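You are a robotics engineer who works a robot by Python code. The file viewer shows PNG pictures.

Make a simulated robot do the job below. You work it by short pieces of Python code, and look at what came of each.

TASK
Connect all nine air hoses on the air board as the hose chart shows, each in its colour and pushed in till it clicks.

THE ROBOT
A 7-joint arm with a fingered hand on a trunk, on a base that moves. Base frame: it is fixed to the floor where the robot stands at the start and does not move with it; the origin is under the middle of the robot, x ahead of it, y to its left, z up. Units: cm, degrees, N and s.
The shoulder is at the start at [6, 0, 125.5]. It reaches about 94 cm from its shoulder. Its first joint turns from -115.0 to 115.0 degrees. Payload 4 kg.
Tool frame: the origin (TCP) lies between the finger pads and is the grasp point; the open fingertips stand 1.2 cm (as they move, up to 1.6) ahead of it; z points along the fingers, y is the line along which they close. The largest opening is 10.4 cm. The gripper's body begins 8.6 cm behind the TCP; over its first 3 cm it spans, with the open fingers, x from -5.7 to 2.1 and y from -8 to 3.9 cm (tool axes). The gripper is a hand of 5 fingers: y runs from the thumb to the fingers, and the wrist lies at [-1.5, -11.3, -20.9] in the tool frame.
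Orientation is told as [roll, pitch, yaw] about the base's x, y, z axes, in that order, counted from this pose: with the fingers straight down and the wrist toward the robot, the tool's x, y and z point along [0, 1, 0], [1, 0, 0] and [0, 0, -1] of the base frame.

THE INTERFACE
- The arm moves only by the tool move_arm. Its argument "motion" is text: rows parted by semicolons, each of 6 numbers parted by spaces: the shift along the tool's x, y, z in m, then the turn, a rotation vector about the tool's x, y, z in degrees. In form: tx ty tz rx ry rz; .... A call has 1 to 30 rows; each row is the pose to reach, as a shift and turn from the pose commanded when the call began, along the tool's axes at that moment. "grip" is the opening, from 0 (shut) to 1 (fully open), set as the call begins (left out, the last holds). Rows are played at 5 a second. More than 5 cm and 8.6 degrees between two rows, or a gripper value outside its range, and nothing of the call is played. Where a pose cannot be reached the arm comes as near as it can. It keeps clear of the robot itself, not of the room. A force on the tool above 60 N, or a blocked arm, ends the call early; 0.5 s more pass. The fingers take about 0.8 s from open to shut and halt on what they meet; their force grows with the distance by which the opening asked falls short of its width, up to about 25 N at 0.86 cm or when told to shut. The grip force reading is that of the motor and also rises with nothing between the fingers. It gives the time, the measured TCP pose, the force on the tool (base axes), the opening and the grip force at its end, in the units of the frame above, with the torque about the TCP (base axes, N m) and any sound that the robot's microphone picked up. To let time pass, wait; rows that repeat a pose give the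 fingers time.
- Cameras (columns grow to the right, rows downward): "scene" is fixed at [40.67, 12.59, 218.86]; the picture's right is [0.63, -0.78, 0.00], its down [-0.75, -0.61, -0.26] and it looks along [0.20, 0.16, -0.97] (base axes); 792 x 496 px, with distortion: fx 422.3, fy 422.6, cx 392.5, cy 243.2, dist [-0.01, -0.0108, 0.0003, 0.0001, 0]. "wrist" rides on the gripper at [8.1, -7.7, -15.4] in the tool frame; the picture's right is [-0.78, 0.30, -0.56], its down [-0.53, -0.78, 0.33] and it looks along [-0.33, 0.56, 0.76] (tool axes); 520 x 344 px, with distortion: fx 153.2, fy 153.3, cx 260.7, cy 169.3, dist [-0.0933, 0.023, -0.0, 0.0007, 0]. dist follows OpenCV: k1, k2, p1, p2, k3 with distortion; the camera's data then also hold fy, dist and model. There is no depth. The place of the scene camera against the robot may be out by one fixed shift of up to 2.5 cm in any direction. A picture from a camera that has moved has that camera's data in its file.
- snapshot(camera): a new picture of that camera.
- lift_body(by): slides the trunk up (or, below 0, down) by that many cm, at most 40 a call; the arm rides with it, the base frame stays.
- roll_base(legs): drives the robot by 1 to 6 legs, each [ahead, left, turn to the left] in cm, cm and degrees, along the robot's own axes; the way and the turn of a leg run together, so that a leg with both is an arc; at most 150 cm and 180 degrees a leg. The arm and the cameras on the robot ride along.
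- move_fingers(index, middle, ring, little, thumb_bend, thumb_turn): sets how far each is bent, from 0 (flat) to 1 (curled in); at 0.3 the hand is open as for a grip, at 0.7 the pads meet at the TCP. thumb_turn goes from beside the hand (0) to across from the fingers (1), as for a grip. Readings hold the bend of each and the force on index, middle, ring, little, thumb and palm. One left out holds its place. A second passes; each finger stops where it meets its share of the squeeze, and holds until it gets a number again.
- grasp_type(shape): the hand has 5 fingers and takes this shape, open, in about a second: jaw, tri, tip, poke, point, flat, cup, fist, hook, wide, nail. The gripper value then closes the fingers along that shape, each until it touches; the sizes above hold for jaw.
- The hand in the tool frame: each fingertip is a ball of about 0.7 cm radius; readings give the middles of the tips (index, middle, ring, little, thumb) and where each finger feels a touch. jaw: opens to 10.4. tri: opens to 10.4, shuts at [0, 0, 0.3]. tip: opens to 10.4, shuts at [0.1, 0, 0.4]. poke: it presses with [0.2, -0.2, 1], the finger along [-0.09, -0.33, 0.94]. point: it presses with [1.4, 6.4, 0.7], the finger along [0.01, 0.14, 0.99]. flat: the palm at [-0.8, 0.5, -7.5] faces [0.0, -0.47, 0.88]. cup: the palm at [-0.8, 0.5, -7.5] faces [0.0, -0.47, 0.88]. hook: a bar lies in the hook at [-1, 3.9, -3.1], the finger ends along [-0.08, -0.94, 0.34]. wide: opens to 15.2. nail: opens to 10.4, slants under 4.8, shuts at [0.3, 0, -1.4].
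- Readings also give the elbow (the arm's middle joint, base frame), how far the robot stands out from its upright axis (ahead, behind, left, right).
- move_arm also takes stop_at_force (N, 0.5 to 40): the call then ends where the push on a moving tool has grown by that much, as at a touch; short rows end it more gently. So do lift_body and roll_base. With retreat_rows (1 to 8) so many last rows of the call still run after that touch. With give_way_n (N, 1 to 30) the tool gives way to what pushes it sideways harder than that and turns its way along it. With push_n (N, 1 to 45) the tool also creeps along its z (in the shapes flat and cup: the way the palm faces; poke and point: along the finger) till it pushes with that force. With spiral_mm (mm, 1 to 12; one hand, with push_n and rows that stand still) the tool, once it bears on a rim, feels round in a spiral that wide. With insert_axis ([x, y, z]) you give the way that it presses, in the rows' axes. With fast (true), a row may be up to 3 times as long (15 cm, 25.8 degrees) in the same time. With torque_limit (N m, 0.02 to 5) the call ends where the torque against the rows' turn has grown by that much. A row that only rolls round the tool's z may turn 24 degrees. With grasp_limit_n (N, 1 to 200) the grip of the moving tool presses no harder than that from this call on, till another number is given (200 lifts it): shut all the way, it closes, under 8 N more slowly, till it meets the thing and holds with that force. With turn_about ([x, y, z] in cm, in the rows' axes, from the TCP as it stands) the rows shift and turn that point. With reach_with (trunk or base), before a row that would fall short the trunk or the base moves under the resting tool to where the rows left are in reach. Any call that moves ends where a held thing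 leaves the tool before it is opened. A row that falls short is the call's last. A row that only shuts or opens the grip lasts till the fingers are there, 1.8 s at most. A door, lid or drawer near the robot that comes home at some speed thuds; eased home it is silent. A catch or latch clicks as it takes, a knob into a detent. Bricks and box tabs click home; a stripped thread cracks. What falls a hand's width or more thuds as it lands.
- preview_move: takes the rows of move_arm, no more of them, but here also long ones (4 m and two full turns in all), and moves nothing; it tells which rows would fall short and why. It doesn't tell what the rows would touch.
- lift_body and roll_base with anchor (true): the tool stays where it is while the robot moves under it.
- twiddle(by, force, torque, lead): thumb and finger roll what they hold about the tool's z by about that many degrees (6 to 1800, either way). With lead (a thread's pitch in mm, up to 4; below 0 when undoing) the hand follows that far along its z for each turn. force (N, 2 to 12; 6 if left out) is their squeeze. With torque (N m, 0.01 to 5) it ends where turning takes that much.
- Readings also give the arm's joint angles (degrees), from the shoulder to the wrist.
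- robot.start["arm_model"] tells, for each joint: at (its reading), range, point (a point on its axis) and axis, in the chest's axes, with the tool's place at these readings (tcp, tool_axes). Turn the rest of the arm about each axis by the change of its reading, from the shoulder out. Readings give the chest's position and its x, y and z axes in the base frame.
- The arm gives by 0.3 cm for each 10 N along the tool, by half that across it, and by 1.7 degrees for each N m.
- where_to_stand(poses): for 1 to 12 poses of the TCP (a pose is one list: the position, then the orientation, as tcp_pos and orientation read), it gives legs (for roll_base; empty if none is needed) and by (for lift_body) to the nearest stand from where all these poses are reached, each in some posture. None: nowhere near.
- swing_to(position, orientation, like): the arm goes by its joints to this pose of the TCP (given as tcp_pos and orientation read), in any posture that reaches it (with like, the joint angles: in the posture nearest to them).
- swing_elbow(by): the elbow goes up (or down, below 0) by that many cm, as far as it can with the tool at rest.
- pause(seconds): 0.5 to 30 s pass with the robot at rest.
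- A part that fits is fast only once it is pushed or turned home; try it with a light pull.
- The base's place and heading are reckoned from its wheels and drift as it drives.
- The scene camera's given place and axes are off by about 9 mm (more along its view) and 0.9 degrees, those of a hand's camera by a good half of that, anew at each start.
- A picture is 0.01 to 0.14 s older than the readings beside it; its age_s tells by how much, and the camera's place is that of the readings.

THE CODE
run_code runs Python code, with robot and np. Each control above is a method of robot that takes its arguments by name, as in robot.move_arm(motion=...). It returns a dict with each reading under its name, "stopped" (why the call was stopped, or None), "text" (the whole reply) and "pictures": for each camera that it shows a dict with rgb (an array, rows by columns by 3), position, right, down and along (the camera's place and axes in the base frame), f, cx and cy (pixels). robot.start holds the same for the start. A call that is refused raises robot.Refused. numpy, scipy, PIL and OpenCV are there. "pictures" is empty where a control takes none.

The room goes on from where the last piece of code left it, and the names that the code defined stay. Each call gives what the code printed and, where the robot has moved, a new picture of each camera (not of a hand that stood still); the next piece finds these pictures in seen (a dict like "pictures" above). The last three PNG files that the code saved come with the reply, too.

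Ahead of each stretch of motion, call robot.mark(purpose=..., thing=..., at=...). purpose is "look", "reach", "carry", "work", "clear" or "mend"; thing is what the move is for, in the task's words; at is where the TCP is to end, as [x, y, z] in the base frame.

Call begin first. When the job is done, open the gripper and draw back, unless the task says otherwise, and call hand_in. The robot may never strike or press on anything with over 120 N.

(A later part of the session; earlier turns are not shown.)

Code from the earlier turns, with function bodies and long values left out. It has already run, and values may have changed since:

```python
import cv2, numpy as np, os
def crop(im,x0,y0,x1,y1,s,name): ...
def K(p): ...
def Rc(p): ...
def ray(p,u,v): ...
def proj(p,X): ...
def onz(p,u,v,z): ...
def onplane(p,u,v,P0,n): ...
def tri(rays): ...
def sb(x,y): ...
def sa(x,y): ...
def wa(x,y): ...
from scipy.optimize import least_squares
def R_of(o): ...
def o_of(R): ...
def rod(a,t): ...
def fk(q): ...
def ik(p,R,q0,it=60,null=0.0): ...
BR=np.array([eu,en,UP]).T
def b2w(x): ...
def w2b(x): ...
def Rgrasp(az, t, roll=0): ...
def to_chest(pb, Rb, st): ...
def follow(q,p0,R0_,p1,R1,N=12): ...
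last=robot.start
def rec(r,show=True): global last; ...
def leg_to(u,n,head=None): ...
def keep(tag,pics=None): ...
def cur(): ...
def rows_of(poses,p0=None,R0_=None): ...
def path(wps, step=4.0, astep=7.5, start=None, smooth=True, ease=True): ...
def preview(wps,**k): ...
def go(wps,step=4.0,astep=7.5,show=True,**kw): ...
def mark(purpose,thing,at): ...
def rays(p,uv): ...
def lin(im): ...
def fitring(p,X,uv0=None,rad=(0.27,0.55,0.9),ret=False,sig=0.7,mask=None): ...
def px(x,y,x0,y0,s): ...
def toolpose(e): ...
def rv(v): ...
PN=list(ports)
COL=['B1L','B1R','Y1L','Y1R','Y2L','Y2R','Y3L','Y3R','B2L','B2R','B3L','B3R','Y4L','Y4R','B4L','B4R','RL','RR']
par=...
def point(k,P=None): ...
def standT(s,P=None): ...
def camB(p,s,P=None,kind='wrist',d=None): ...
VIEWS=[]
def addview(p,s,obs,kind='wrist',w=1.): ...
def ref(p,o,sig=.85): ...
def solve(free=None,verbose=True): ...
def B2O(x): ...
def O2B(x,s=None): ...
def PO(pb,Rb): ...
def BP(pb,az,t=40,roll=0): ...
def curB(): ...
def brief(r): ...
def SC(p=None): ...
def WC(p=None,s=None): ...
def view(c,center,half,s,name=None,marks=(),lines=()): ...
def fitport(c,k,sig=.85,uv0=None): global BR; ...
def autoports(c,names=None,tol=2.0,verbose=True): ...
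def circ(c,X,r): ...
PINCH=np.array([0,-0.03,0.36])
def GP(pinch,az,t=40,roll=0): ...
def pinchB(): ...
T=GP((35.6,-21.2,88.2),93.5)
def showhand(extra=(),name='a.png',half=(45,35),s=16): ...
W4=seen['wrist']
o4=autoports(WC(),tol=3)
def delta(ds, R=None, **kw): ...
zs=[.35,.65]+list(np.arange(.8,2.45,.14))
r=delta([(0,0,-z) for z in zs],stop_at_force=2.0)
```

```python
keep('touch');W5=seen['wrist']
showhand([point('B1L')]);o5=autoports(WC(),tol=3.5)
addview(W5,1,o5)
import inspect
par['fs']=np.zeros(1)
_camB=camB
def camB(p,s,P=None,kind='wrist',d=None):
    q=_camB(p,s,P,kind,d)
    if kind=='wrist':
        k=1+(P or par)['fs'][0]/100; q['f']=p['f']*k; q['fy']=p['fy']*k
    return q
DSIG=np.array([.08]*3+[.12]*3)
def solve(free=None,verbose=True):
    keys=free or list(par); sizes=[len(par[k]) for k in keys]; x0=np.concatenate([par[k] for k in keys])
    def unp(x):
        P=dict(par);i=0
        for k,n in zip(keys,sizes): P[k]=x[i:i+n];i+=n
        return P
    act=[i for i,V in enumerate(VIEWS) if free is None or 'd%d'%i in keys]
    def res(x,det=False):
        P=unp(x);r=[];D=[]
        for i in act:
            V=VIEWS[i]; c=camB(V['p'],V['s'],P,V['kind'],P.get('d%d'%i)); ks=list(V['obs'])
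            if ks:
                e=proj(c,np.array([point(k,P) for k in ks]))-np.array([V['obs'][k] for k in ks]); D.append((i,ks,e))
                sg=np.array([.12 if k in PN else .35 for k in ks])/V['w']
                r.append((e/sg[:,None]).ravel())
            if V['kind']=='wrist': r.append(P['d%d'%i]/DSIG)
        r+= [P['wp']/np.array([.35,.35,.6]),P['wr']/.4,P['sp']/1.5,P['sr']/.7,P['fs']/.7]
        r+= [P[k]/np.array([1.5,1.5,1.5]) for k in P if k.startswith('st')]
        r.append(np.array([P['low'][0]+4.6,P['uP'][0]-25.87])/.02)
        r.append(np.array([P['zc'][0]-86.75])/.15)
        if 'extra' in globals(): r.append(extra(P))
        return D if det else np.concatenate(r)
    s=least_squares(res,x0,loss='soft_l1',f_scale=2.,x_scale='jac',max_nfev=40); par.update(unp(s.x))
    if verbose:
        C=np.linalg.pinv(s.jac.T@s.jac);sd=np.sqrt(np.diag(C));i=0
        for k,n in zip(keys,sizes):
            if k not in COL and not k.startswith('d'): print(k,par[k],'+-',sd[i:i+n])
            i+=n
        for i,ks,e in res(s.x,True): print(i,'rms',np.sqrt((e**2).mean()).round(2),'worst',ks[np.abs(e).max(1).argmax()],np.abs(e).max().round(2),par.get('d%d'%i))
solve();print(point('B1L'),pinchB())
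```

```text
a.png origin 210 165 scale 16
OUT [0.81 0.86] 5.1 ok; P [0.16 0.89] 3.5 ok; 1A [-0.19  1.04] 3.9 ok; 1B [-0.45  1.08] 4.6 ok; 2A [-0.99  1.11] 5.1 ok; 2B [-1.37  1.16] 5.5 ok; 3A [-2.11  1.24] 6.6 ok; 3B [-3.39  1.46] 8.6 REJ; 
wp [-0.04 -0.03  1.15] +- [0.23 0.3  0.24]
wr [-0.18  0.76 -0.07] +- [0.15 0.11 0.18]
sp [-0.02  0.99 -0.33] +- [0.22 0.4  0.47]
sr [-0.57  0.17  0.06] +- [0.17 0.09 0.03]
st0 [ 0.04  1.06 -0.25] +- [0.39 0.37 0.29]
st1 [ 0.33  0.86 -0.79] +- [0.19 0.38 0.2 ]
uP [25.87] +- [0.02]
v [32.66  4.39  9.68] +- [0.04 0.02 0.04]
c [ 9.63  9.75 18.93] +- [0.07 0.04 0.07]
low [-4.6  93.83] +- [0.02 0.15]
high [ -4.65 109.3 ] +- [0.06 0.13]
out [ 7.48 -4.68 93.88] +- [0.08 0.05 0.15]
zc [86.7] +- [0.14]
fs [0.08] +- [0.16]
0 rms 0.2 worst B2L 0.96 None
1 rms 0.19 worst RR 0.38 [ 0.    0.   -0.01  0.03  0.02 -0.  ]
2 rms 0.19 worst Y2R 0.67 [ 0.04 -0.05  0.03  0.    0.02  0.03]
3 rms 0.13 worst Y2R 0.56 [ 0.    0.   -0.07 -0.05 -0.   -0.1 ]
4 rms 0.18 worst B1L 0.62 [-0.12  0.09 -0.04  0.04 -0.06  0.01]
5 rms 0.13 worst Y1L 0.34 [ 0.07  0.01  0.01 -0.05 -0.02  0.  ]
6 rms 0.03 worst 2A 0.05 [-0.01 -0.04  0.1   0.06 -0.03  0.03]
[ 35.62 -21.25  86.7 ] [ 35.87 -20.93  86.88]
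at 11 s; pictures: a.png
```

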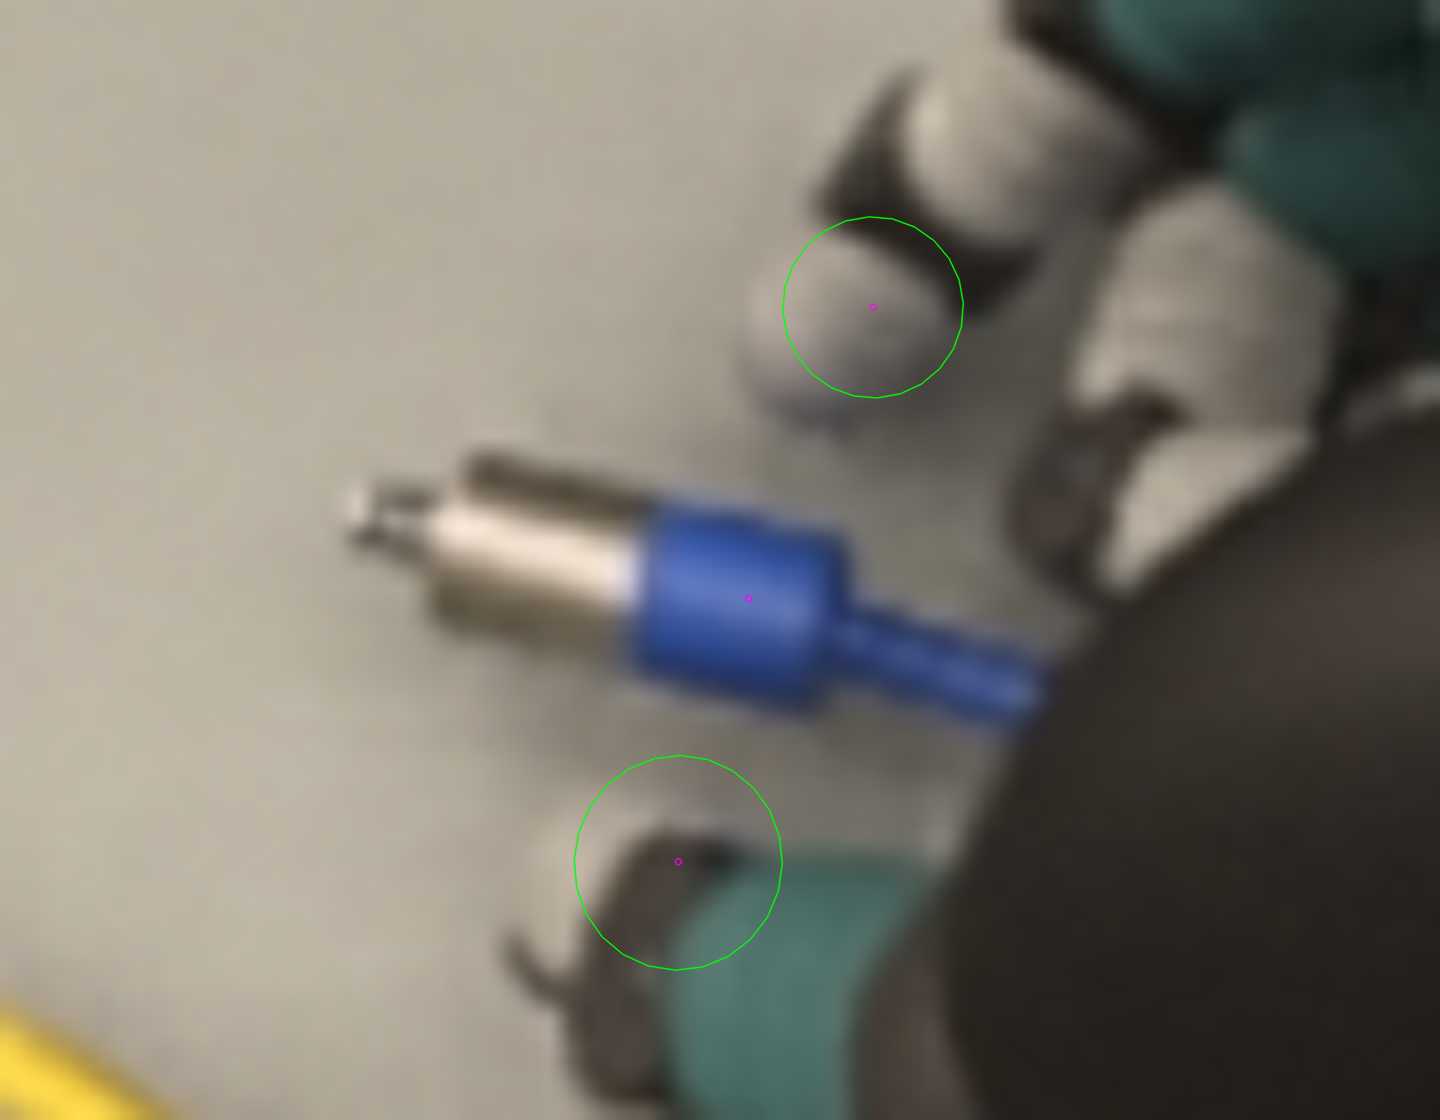

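```python
mark('reach','blue hose plug',cur()[0])
r=delta([(0,0,0)]*3,grip=0.0,grasp_limit_n=7);print(r['text'])
```

```text
t=13.3 | stopped=None | width=0.58 | grasp_force=6.5 | finger forces=[6.3, 0.1, 0.0, 0.0, 6.4, 0.0] | joint angles=[20.6, 76.7, -2.4, 76.1, 92.3, 47.7, -90.4] {'mean force': [0.15, -0.06, 0.59], 'touch': [[0.09, 0.24, 0.55], None, None, None, [-0.11, -1.02, 0.5]]}
   tcpB [ 36.12 -20.88  87.19] F(u,n,z) [ 1.02 -0.46  1.8 ] T [ 0.01  0.02 -0.01]
t: 13.3
tcp_pos: [62.79, 48.7, 87.19]
orientation: [39.7, 0.2, 54.6]
contact_force: [0.5, -1.0, 1.8]
mean force: [0.15, -0.06, 0.59]
ft_torque: [0.02, 0.01, -0.01]
width: 0.58
grasp_force: 6.5
shape: tip
bend: [0.68, 1.0, 1.0, 1.0, 0.65, 1.0]
finger forces: [6.3, 0.1, 0.0, 0.0, 6.4, 0.0]
fingertips: [[0.17, 0.83, 0.44], [-0.85, -0.31, -5.65], [-2.46, -0.74, -6.39], [-3.62, -0.72, -6.85], [-0.03, -1.47, 0.24]]
touch: [[0.09, 0.24, 0.55], -, -, -, [-0.11, -1.02, 0.5]]
joint angles: [20.6, 76.7, -2.4, 76.1, 92.3, 47.7, -90.4]
elbow: [53.37, 23.91, 133.47]
joints allow a turn about the tool's z of: [150.0, -80.0]
trunk travel left (down, up): [-83.6, 15.4]
robot x, y, heading: [20.2, 1.83, 51.1]
stands out: [67.6, 27.6, 27.6, 27.6]
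chest position: [20.36, 2.16, 125.61]
chest axes: [[0.6277, 0.7784, -0.0019], [-0.7784, 0.6277, 0.0001], [0.0012, 0.0014, 1.0]]
at 13 s; pictures: scene, wrist
```

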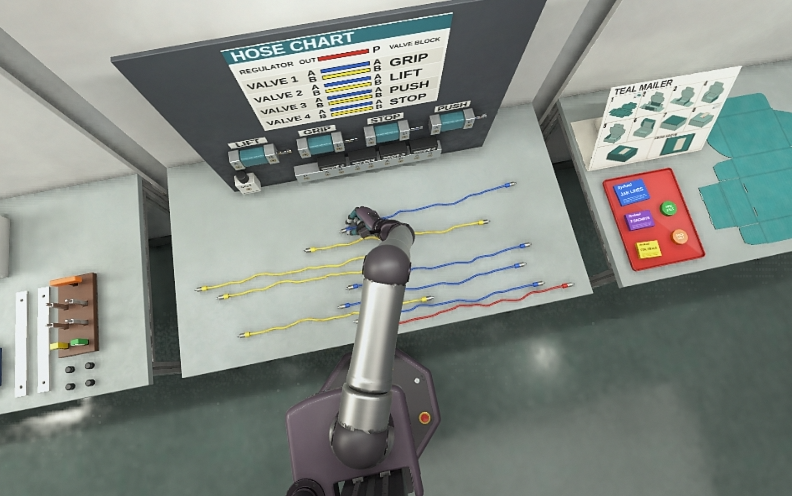

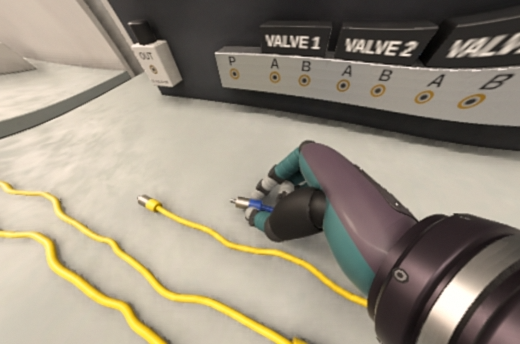

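```python
keep('closed');showhand([pinchB()])
view(SC(),proj(SC(),pinchB())[0],(30,25),16,'c.png',marks=list(proj(SC(),[pinchB()])));
```

```text
a.png origin 210 165 scale 16
c.png origin 318 201 scale 16
at 13 s; pictures: a.png, c.png
```

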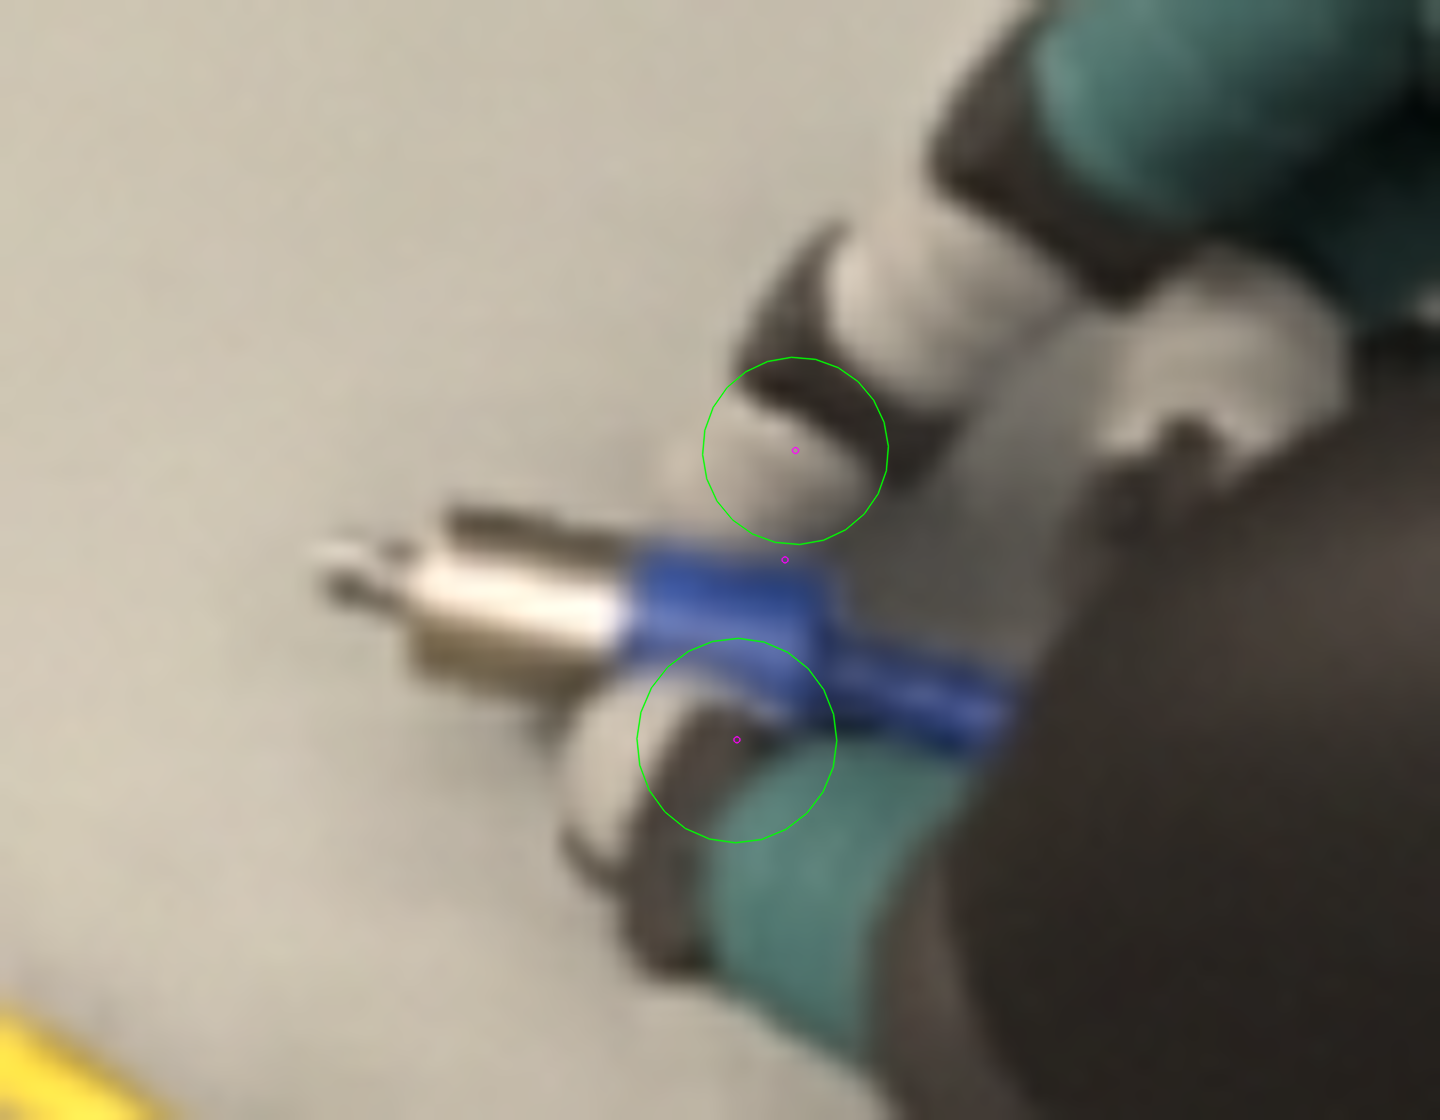

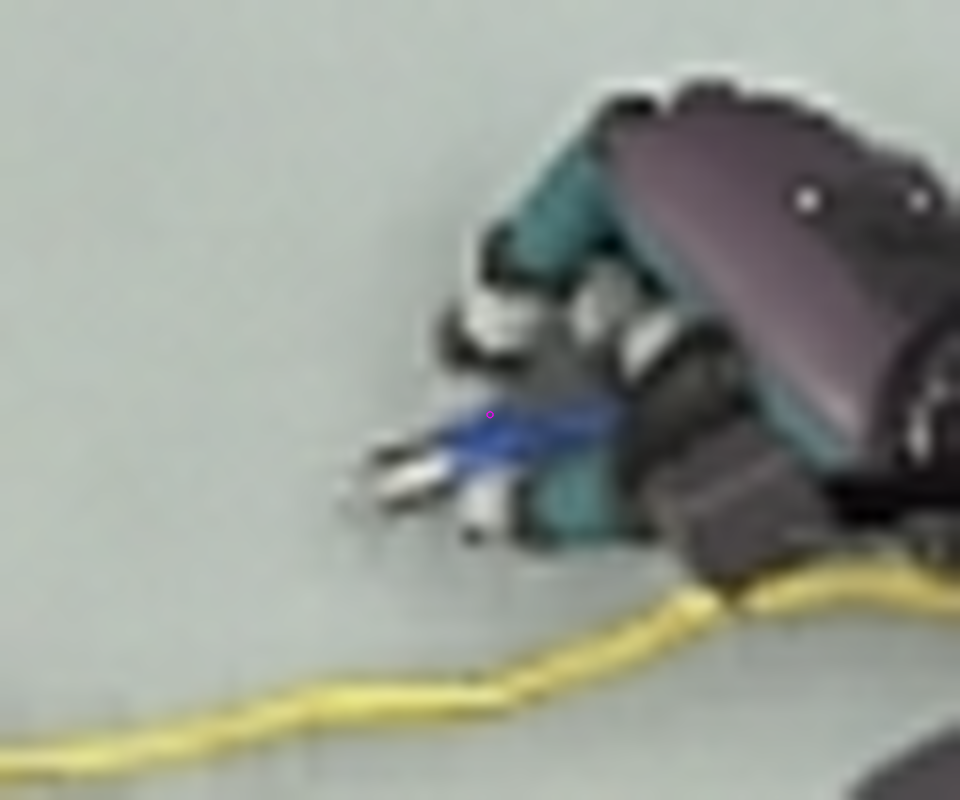

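```python
mark('carry','blue hose plug',cur()[0]+[0,0,6])
r=delta([(0,0,0),(0,0,.4),(0,0,1.2),(0,0,2.6),(0,0,4.4),(0,0,5.6),(0,0,6)],grip=0.0,grasp_limit_n=200);print(r['fingertips'])
def now(cams=('wrist','scene')):
    global seen
    seen={c:robot.snapshot(camera=c)['pictures'][c] for c in cams}; return seen
now();keep('lift');showhand([pinchB()])
view(SC(),proj(SC(),pinchB())[0],(30,25),16,'c.png',marks=list(proj(SC(),[pinchB()])));
```

```text
t=14.8 | stopped=stopped in row 6: the held thing left the tool; the commanded pose is now the measured one | width=0.03 | grasp_force=25.3 | finger forces=[0.0, 0.0, 0.1, 0.0, 0.0, 0.0] | joint angles=[20.8, 73.8, -2.0, 78.4, 91.3, 47.5, -89.5] {'stopped in row 6': 'the held thing left the tool; the commanded pose is now the measured one'}
   tcpB [ 35.96 -21.23  89.1 ] F(u,n,z) [-0.47  0.26  0.  ] T [-0.01 -0.01  0.05]
[[0.26, 0.28, 0.42], [-0.78, -0.4, -4.83], [-2.54, -0.67, -5.66], [-3.6, -0.8, -6.2], [-0.06, -0.82, 0.43]]
a.png origin 210 165 scale 16
c.png origin 317 200 scale 16
at 15 s; pictures: scene, wrist, a.png, c.png
```

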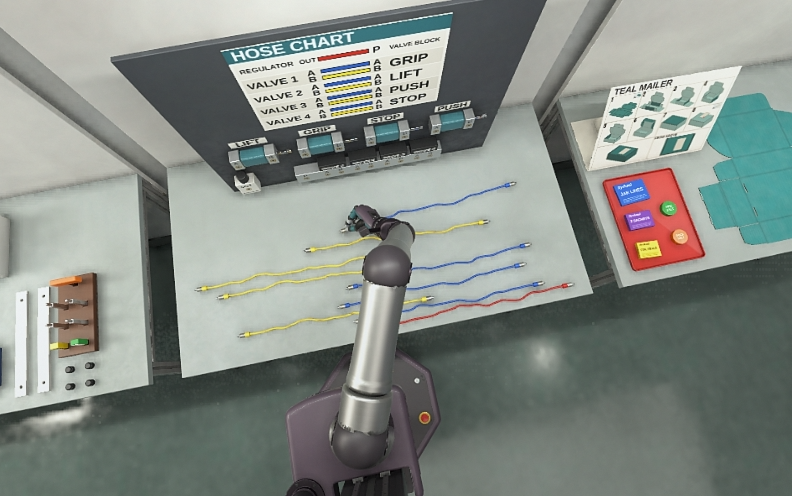

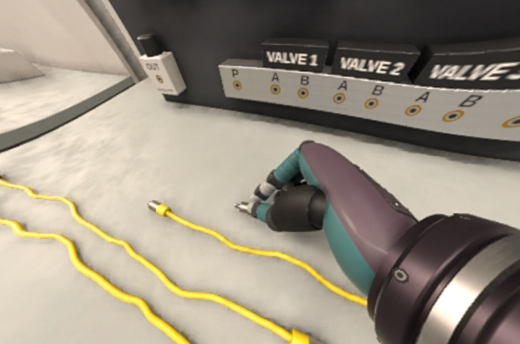

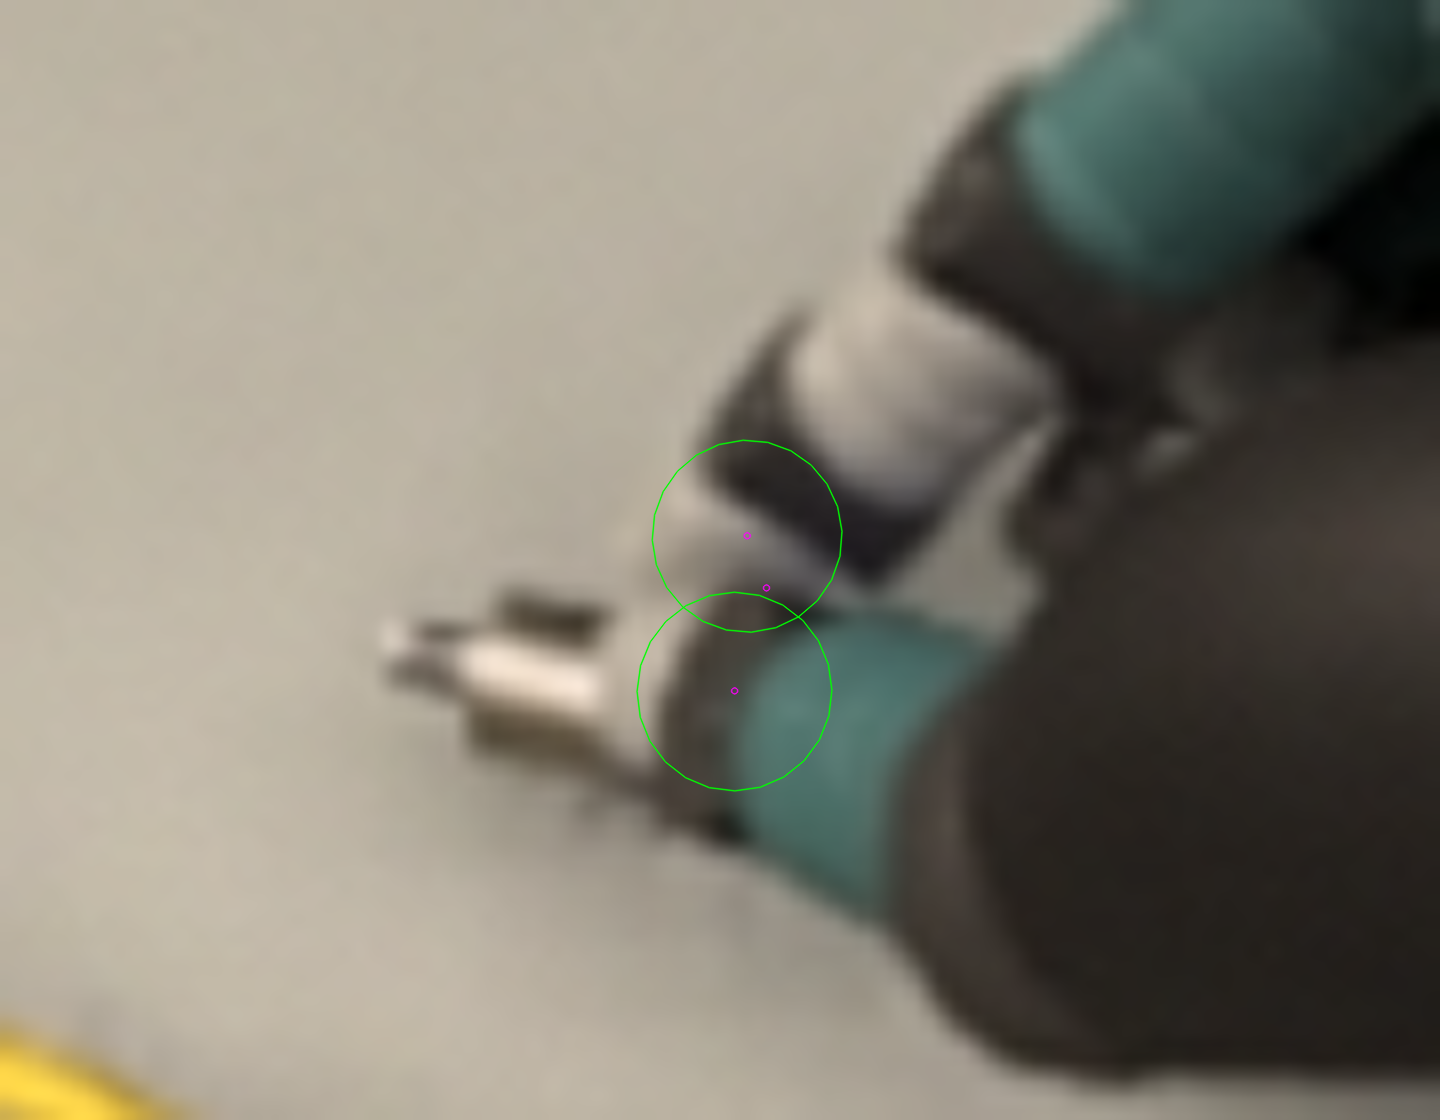

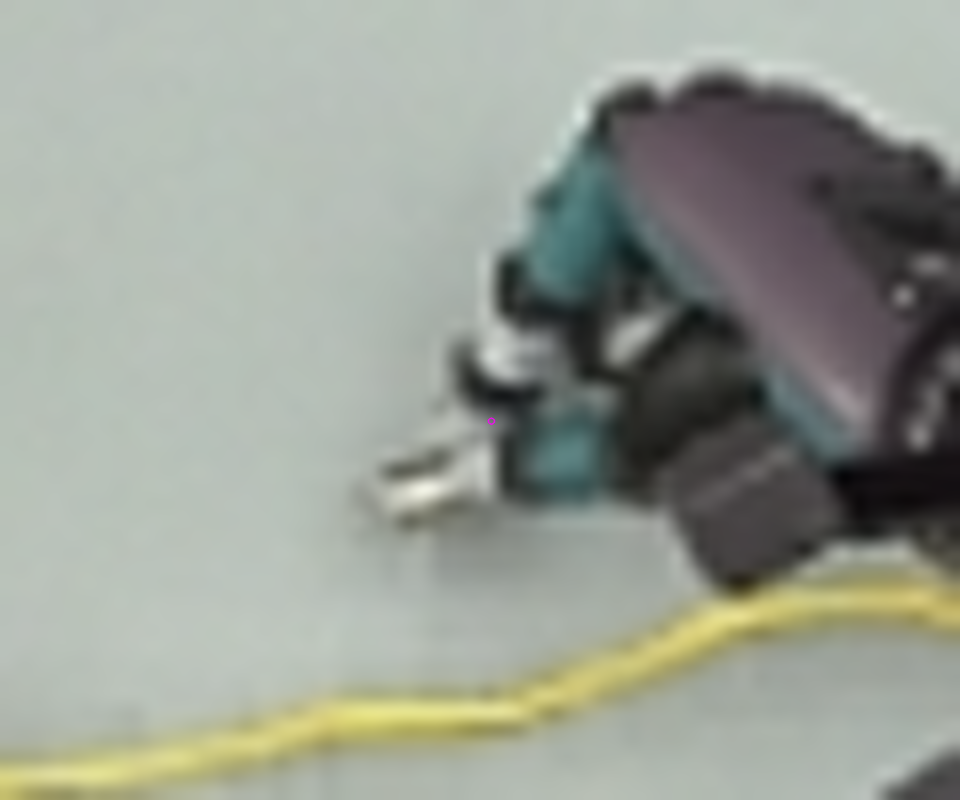

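```python
mark('mend','blue hose plug',cur()[0])
r=rec(robot.grasp_type(shape='nail'));print(r['fingertips'],r['bend'])
T=GP((35.3,-21.5,88.8),97,32)
r=go([T],step=2,astep=3,grip=0.25);print(r['fingertips'],r['bend'])
now();keep('nail');showhand([pinchB()])
view(SC(),proj(SC(),pinchB())[0],(30,25),16,'c.png',marks=list(proj(SC(),[pinchB()])));
```

```text
t=16.2 | stopped=None | width=9.85 | grasp_force=0.0 | finger forces=[0.0, 0.1, 0.1, 0.0, 0.0, 0.0] | joint angles=[20.9, 73.8, -2.0, 78.4, 91.4, 47.5, -89.7] {}
   tcpB [ 35.98 -21.26  89.15] F(u,n,z) [ 0.2  -0.09 -0.3 ] T [ 0.01 -0.01  0.  ]
[[-0.03, 5.71, 0.32], [-0.88, -0.43, -4.68], [-2.54, -0.67, -5.66], [-3.78, -0.77, -6.31], [0.05, -5.67, 0.15]] [0.31, 0.93, 0.96, 0.97, 0.33, 0.97]
t=17.6 | stopped=None | width=3.0 | grasp_force=4.5 | finger forces=[0.1, 0.1, 0.0, 0.0, 0.0, 0.0] | joint angles=[17.9, 71.0, -2.9, 80.9, 91.3, 42.5, -94.2] {}
   tcpB [ 35.66 -21.49  89.16] F(u,n,z) [0.23 0.83 0.4 ] T [ 0.01 -0.    0.01]
   miss [ 0.18 -0.04  0.05] 0.11
[[0.21, 2.09, -1.44], [-0.88, -0.43, -4.68], [-2.5, -0.72, -5.51], [-3.69, -0.82, -6.19], [0.23, -2.4, -1.52]] [0.71, 0.93, 0.95, 0.96, 0.5, 1.0]
a.png origin 210 165 scale 16
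c.png origin 316 201 scale 16
at 18 s; pictures: scene, wrist, a.png, c.png
```

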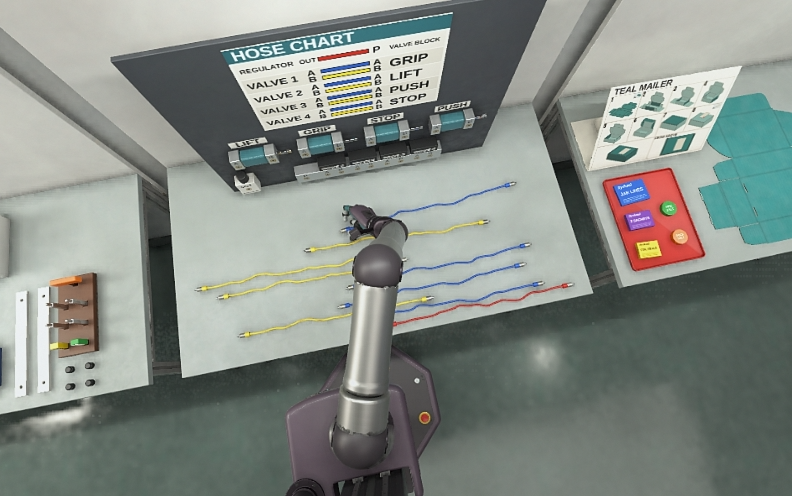

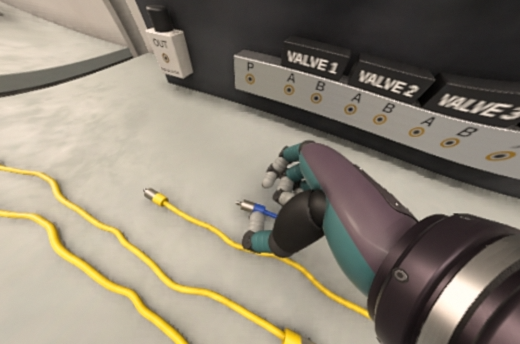

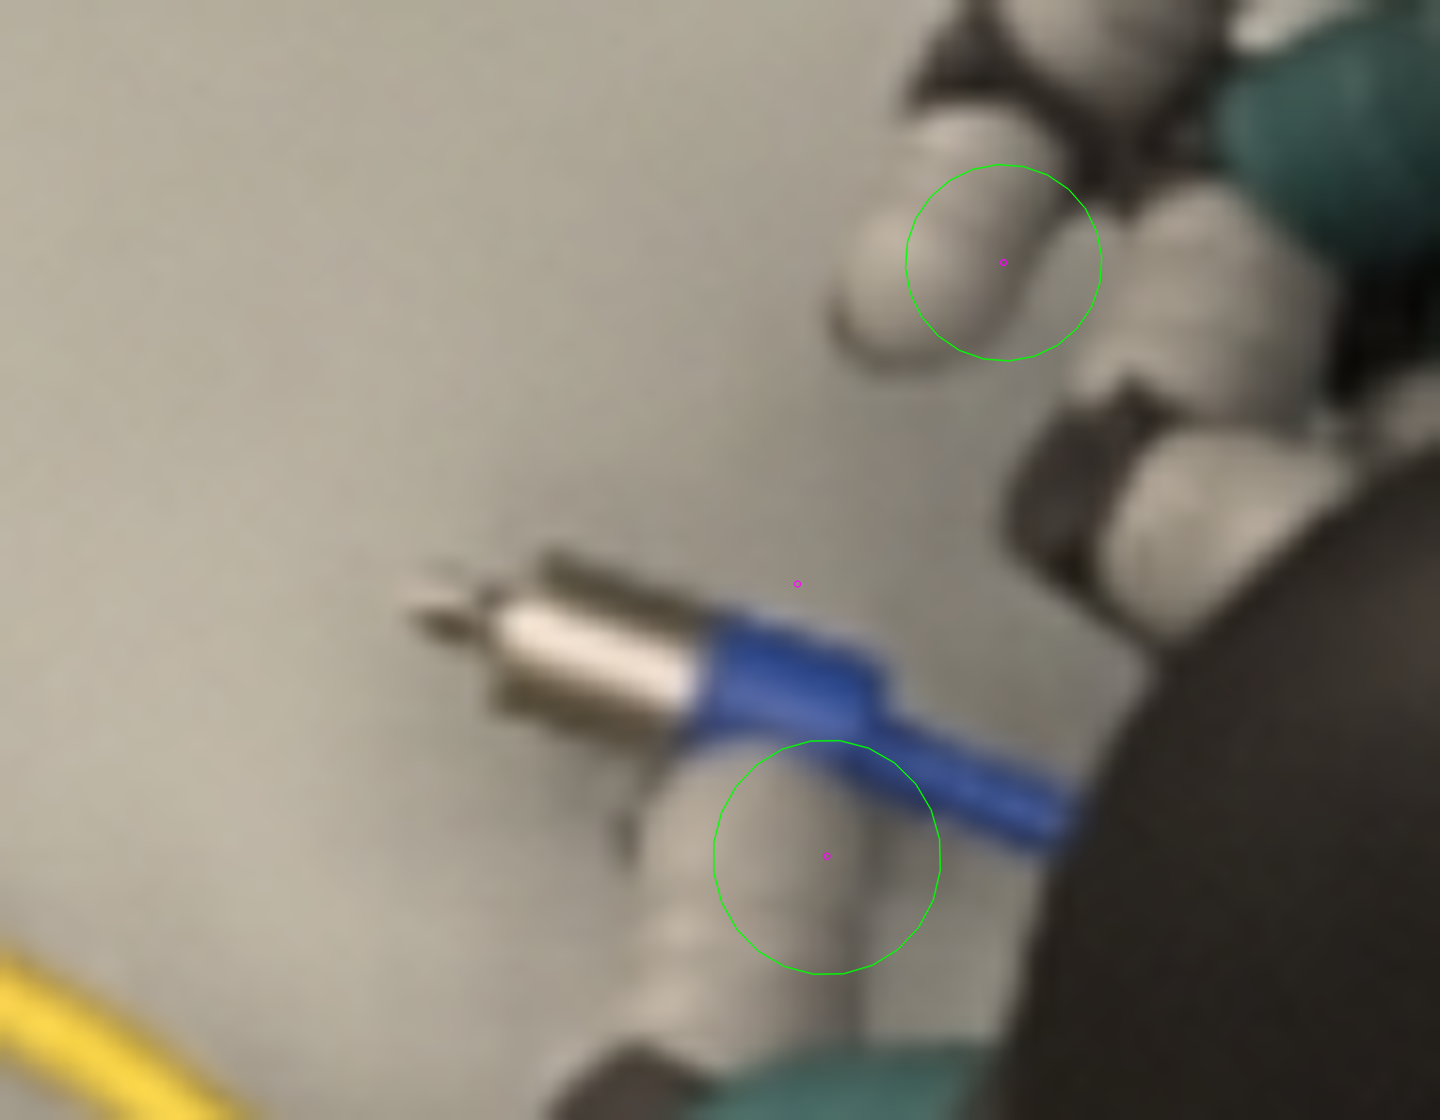

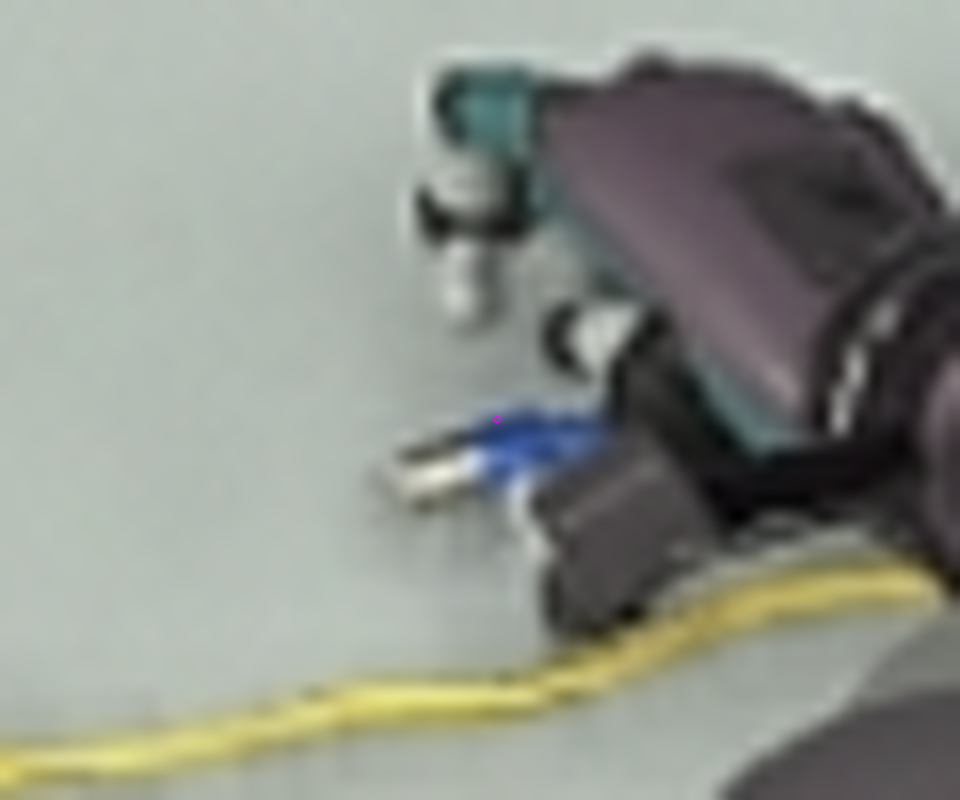

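```python
W6=seen['wrist'];o6=autoports(WC(),tol=3.5);addview(W6,1,o6);solve(['d7'],verbose=False)
c=camB(W6,1,d=par['d7']);print(par['d7'])
for z in (86.55,86.7):
    a=onz(c,*px(415,600,210,165,16),z);b=onz(c,*px(785,705,210,165,16),z);h=onz(c,*px(1050,825,210,165,16),z)
    print(a,b,h,np.degrees(np.arctan2(-(a-b)[0],(a-b)[1])),np.degrees(np.arctan2(-(a-h)[0],(a-h)[1])))
pB,RB=curB()
for uv,k in [((920,285),0),((740,835),4)]:
    o,d=ray(c,*px(*uv,210,165,16)); o=RB.T@(o-pB);d=RB.T@d; t=np.array(last['fingertips'][k])
    print(t,o+d*((t-o)@d),o+d*(t[0]-o[0])/d[0])
cs=SC(); print(onz(cs,*px(520,448,316,201,16),86.6),onz(cs,*px(385,480,316,201,16),86.6), onz(cs,*px(468,297,316,201,16),90.3),pB+RB@np.array(last['fingertips'][0]))
```

```text
OUT [-0.05  1.24] 6.2 ok; P [-0.51  1.33] 3.4 ok; 1A [-0.61  1.34] 4.0 ok; 1B [-0.75  1.42] 4.7 ok; 2A [-0.98  1.44] 4.3 ok; 2B [-1.12  1.41] 5.6 ok; 3A [-1.35  1.38] 5.3 ok; 3B [-1.64  1.38] 7.4 REJ; 
[ 0.03  0.06  0.14  0.14 -0.01  0.01]
[ 32.46 -21.93  86.55] [ 35.58 -21.43  86.55] [ 37.9  -21.44  86.55] 99.05730277547129 95.1328024217898
[ 32.5  -21.98  86.7 ] [ 35.59 -21.49  86.7 ] [ 37.89 -21.49  86.7 ] 99.05730277547124 95.13280242178983
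[ 0.21  2.09 -1.44] [ 0.58  1.94 -1.13] [ 0.21  2.38 -0.47]
[ 0.23 -2.4  -1.52] [ 0.68 -2.32 -1.3 ] [ 0.23 -2.03 -0.49]
[ 35.73 -21.53  86.6 ] [ 32.93 -21.66  86.6 ] [ 35.43 -19.4   90.3 ] [ 35.99 -19.34  90.49]
at 18 s; pictures: none, as the robot has not moved
```

```python
PINCH=np.array([0.45,-0.12,-1.0])
T=GP((35.6,-21.45,87.6),97,32)
mark('mend','blue hose plug',T[0]-[0,0,1])
d=BR.T@(T[0]-cur()[0]); d=standT(1)[0]@(T[0]-cur()[0]); print(d)
ds=[d*s for s in (.2,.4,.6,.8,1)]+[d-[0,0,z] for z in np.arange(.2,1.9,.14)]
r=delta(ds,stop_at_force=2.0);print(r['fingertips'],pinchB())
now();keep('nailtouch');showhand([pinchB()])
view(SC(),proj(SC(),pinchB())[0],(30,25),16,'c.png',marks=list(proj(SC(),[pinchB()])));
```

```text
[-0.22  0.14 -2.65]
t=20.9 | stopped=stopped in row 14: the force on the tool changed by as much as was asked; the commanded pose now lies on the row's line, as far along as the tool got | width=2.6 | grasp_force=0.0 | finger forces=[0.0, 0.0, 0.1, 0.1, 0.0, 0.1] | joint angles=[17.6, 76.3, -2.9, 77.1, 93.4, 42.3, -96.4] {'stopped in row 14': "the force on the tool changed by as much as was asked; the commanded pose now lies on the row's line, as far along as the tool got"}
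   tcpB [ 35.28 -21.23  85.45] F(u,n,z) [-0.13  0.16 -0.1 ] T [ 0.01 -0.01  0.02]
[[0.21, 2.09, -1.44], [-0.88, -0.43, -4.68], [-2.5, -0.72, -5.51], [-3.69, -0.82, -6.19], [0.12, -2.08, -1.46]] [ 35.45 -21.33  86.54]
a.png origin 210 165 scale 16
c.png origin 317 203 scale 16
at 21 s; pictures: scene, wrist, a.png, c.png
```

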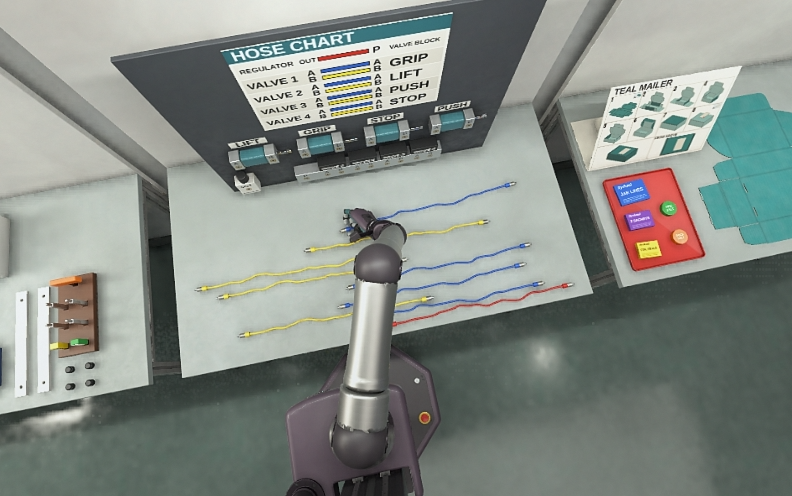

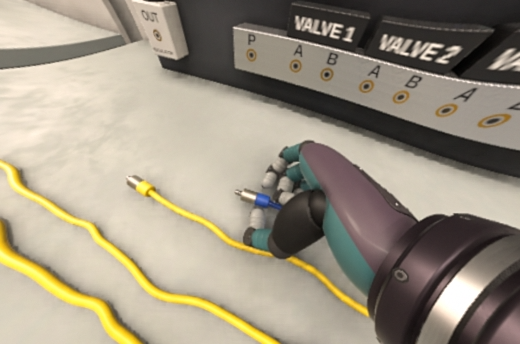

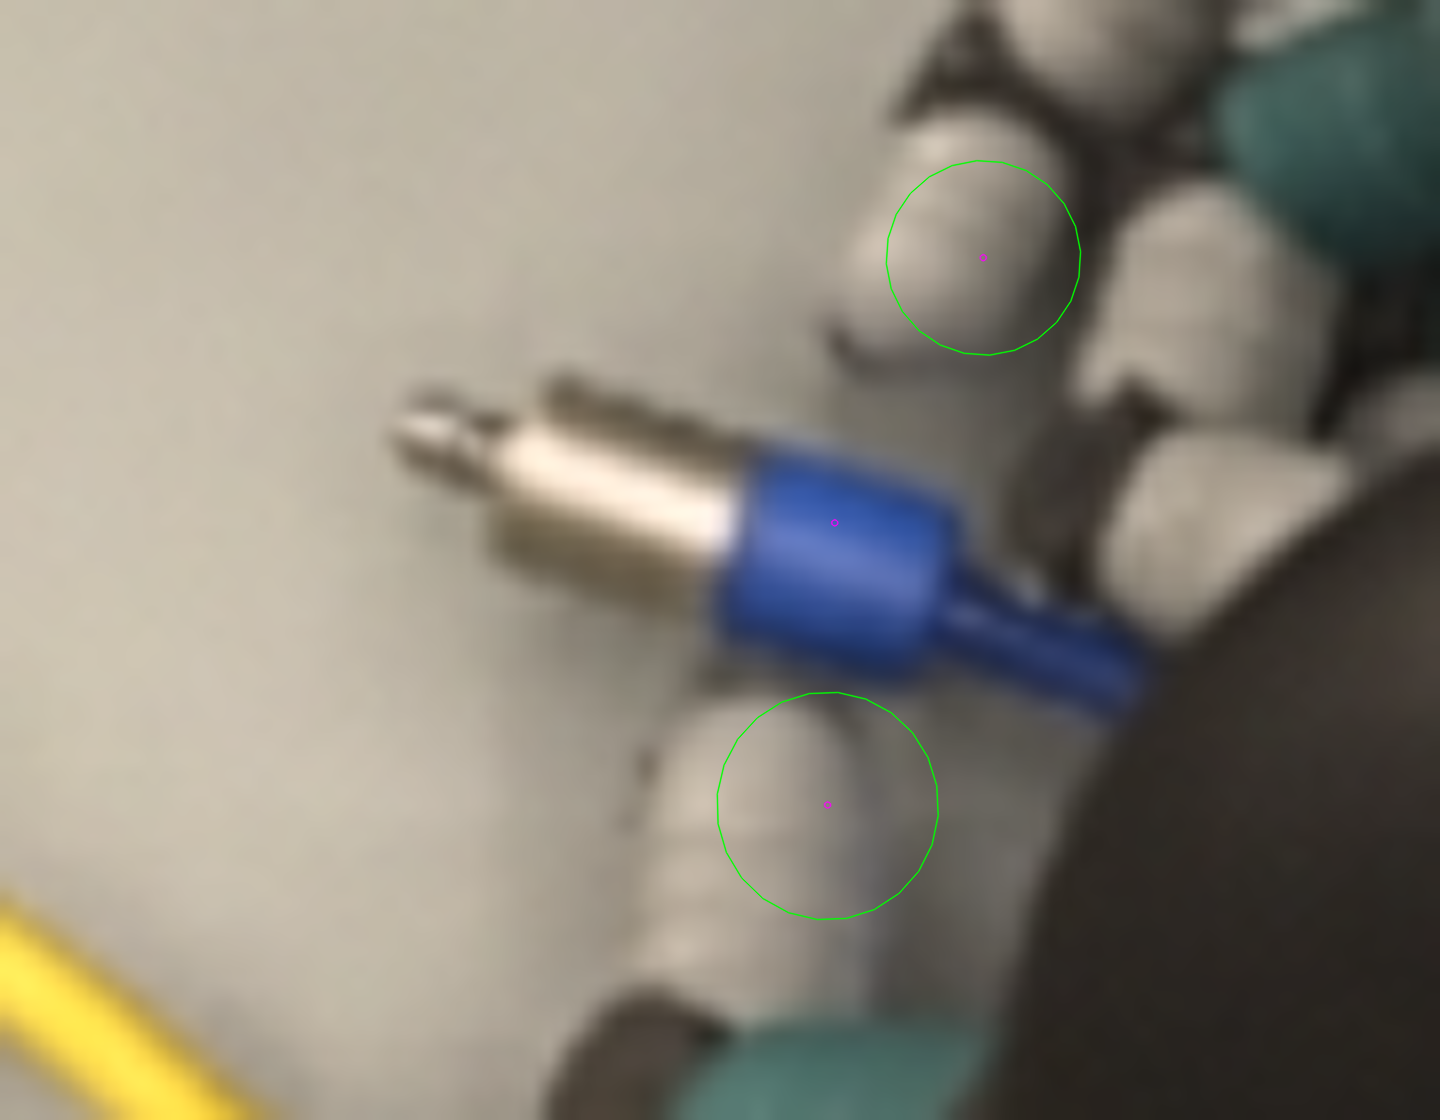

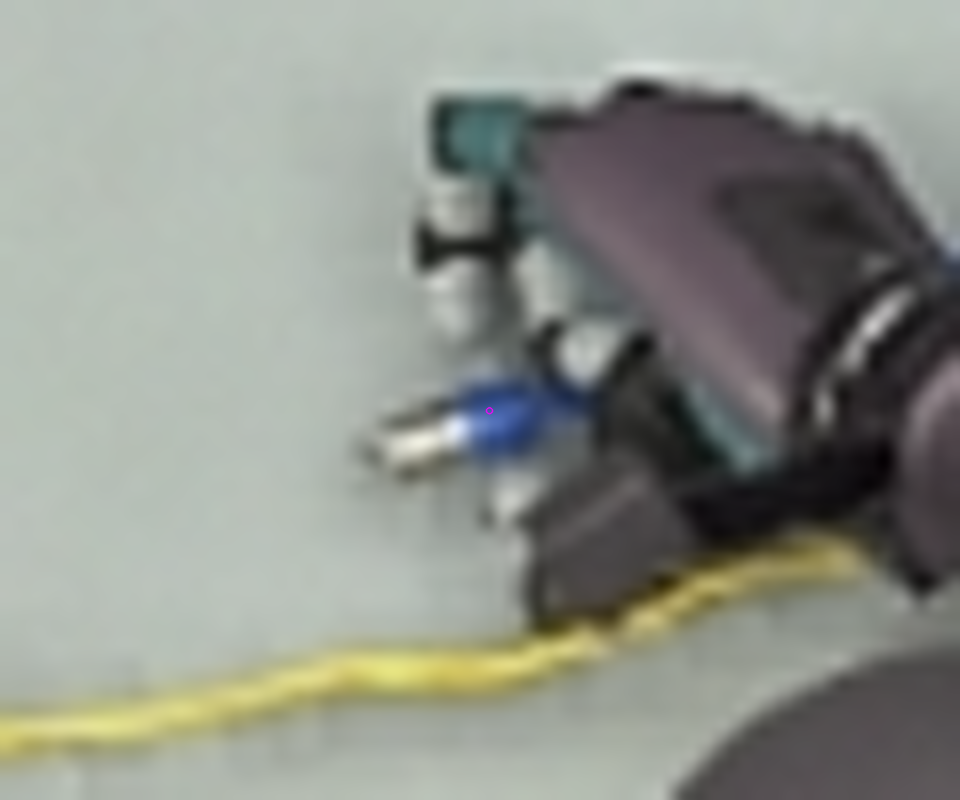

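```python
mark('mend','blue hose plug',cur()[0])
r=delta([(0,0,0)]*3,push_n=3,axis=(0,0,-1));print(r['fingertips'],pinchB())
r=delta([(0,0,0)]*3,push_n=3,axis=(0,0,-1),grip=0.0,grasp_limit_n=5);print(r['fingertips'],pinchB())
now();keep('nailclosed');showhand([pinchB()])
view(SC(),proj(SC(),pinchB())[0],(30,25),16,'c.png',marks=list(proj(SC(),[pinchB()])));
```

```text
t=22.1 | stopped=None | width=2.61 | grasp_force=0.0 | finger forces=[1.1, 0.0, 0.1, 0.0, 2.3, 0.0] | joint angles=[17.6, 76.4, -2.9, 76.9, 93.4, 42.3, -96.3] {'mean force': [0.21, -0.61, 2.53], 'touch': [[-0.31, 2.03, -0.83], None, None, None, [-0.19, -2.51, -0.63]]}
   tcpB [ 35.28 -21.23  85.41] F(u,n,z) [ 0.32 -1.67  3.  ] T [-0.07 -0.01 -0.05]
[[0.21, 2.09, -1.44], [-0.88, -0.43, -4.68], [-2.5, -0.72, -5.51], [-3.69, -0.82, -6.19], [0.26, -2.05, -1.53]] [ 35.45 -21.33  86.5 ]
t=23.4 | stopped=None | width=0.93 | grasp_force=3.5 | finger forces=[4.7, 0.0, 0.3, 0.0, 6.4, 0.0] | joint angles=[17.6, 76.5, -2.8, 77.0, 93.4, 42.3, -96.5] {'mean force': [-0.15, -0.6, 2.81], 'touch': [[0.35, 0.35, -1.32], None, None, None, [0.22, -1.07, -1.3]]}
   tcpB [ 35.32 -21.16  85.35] F(u,n,z) [ 0.11 -0.94  2.3 ] T [-0.01 -0.03  0.01]
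[[0.39, 1.03, -1.43], [-0.89, -0.4, -4.9], [-2.6, -0.76, -5.69], [-3.57, -0.88, -6.33], [0.32, -1.42, -1.47]] [ 35.48 -21.26  86.44]
a.png origin 210 165 scale 16
c.png origin 317 203 scale 16
at 23 s; pictures: scene, wrist, a.png, c.png
```

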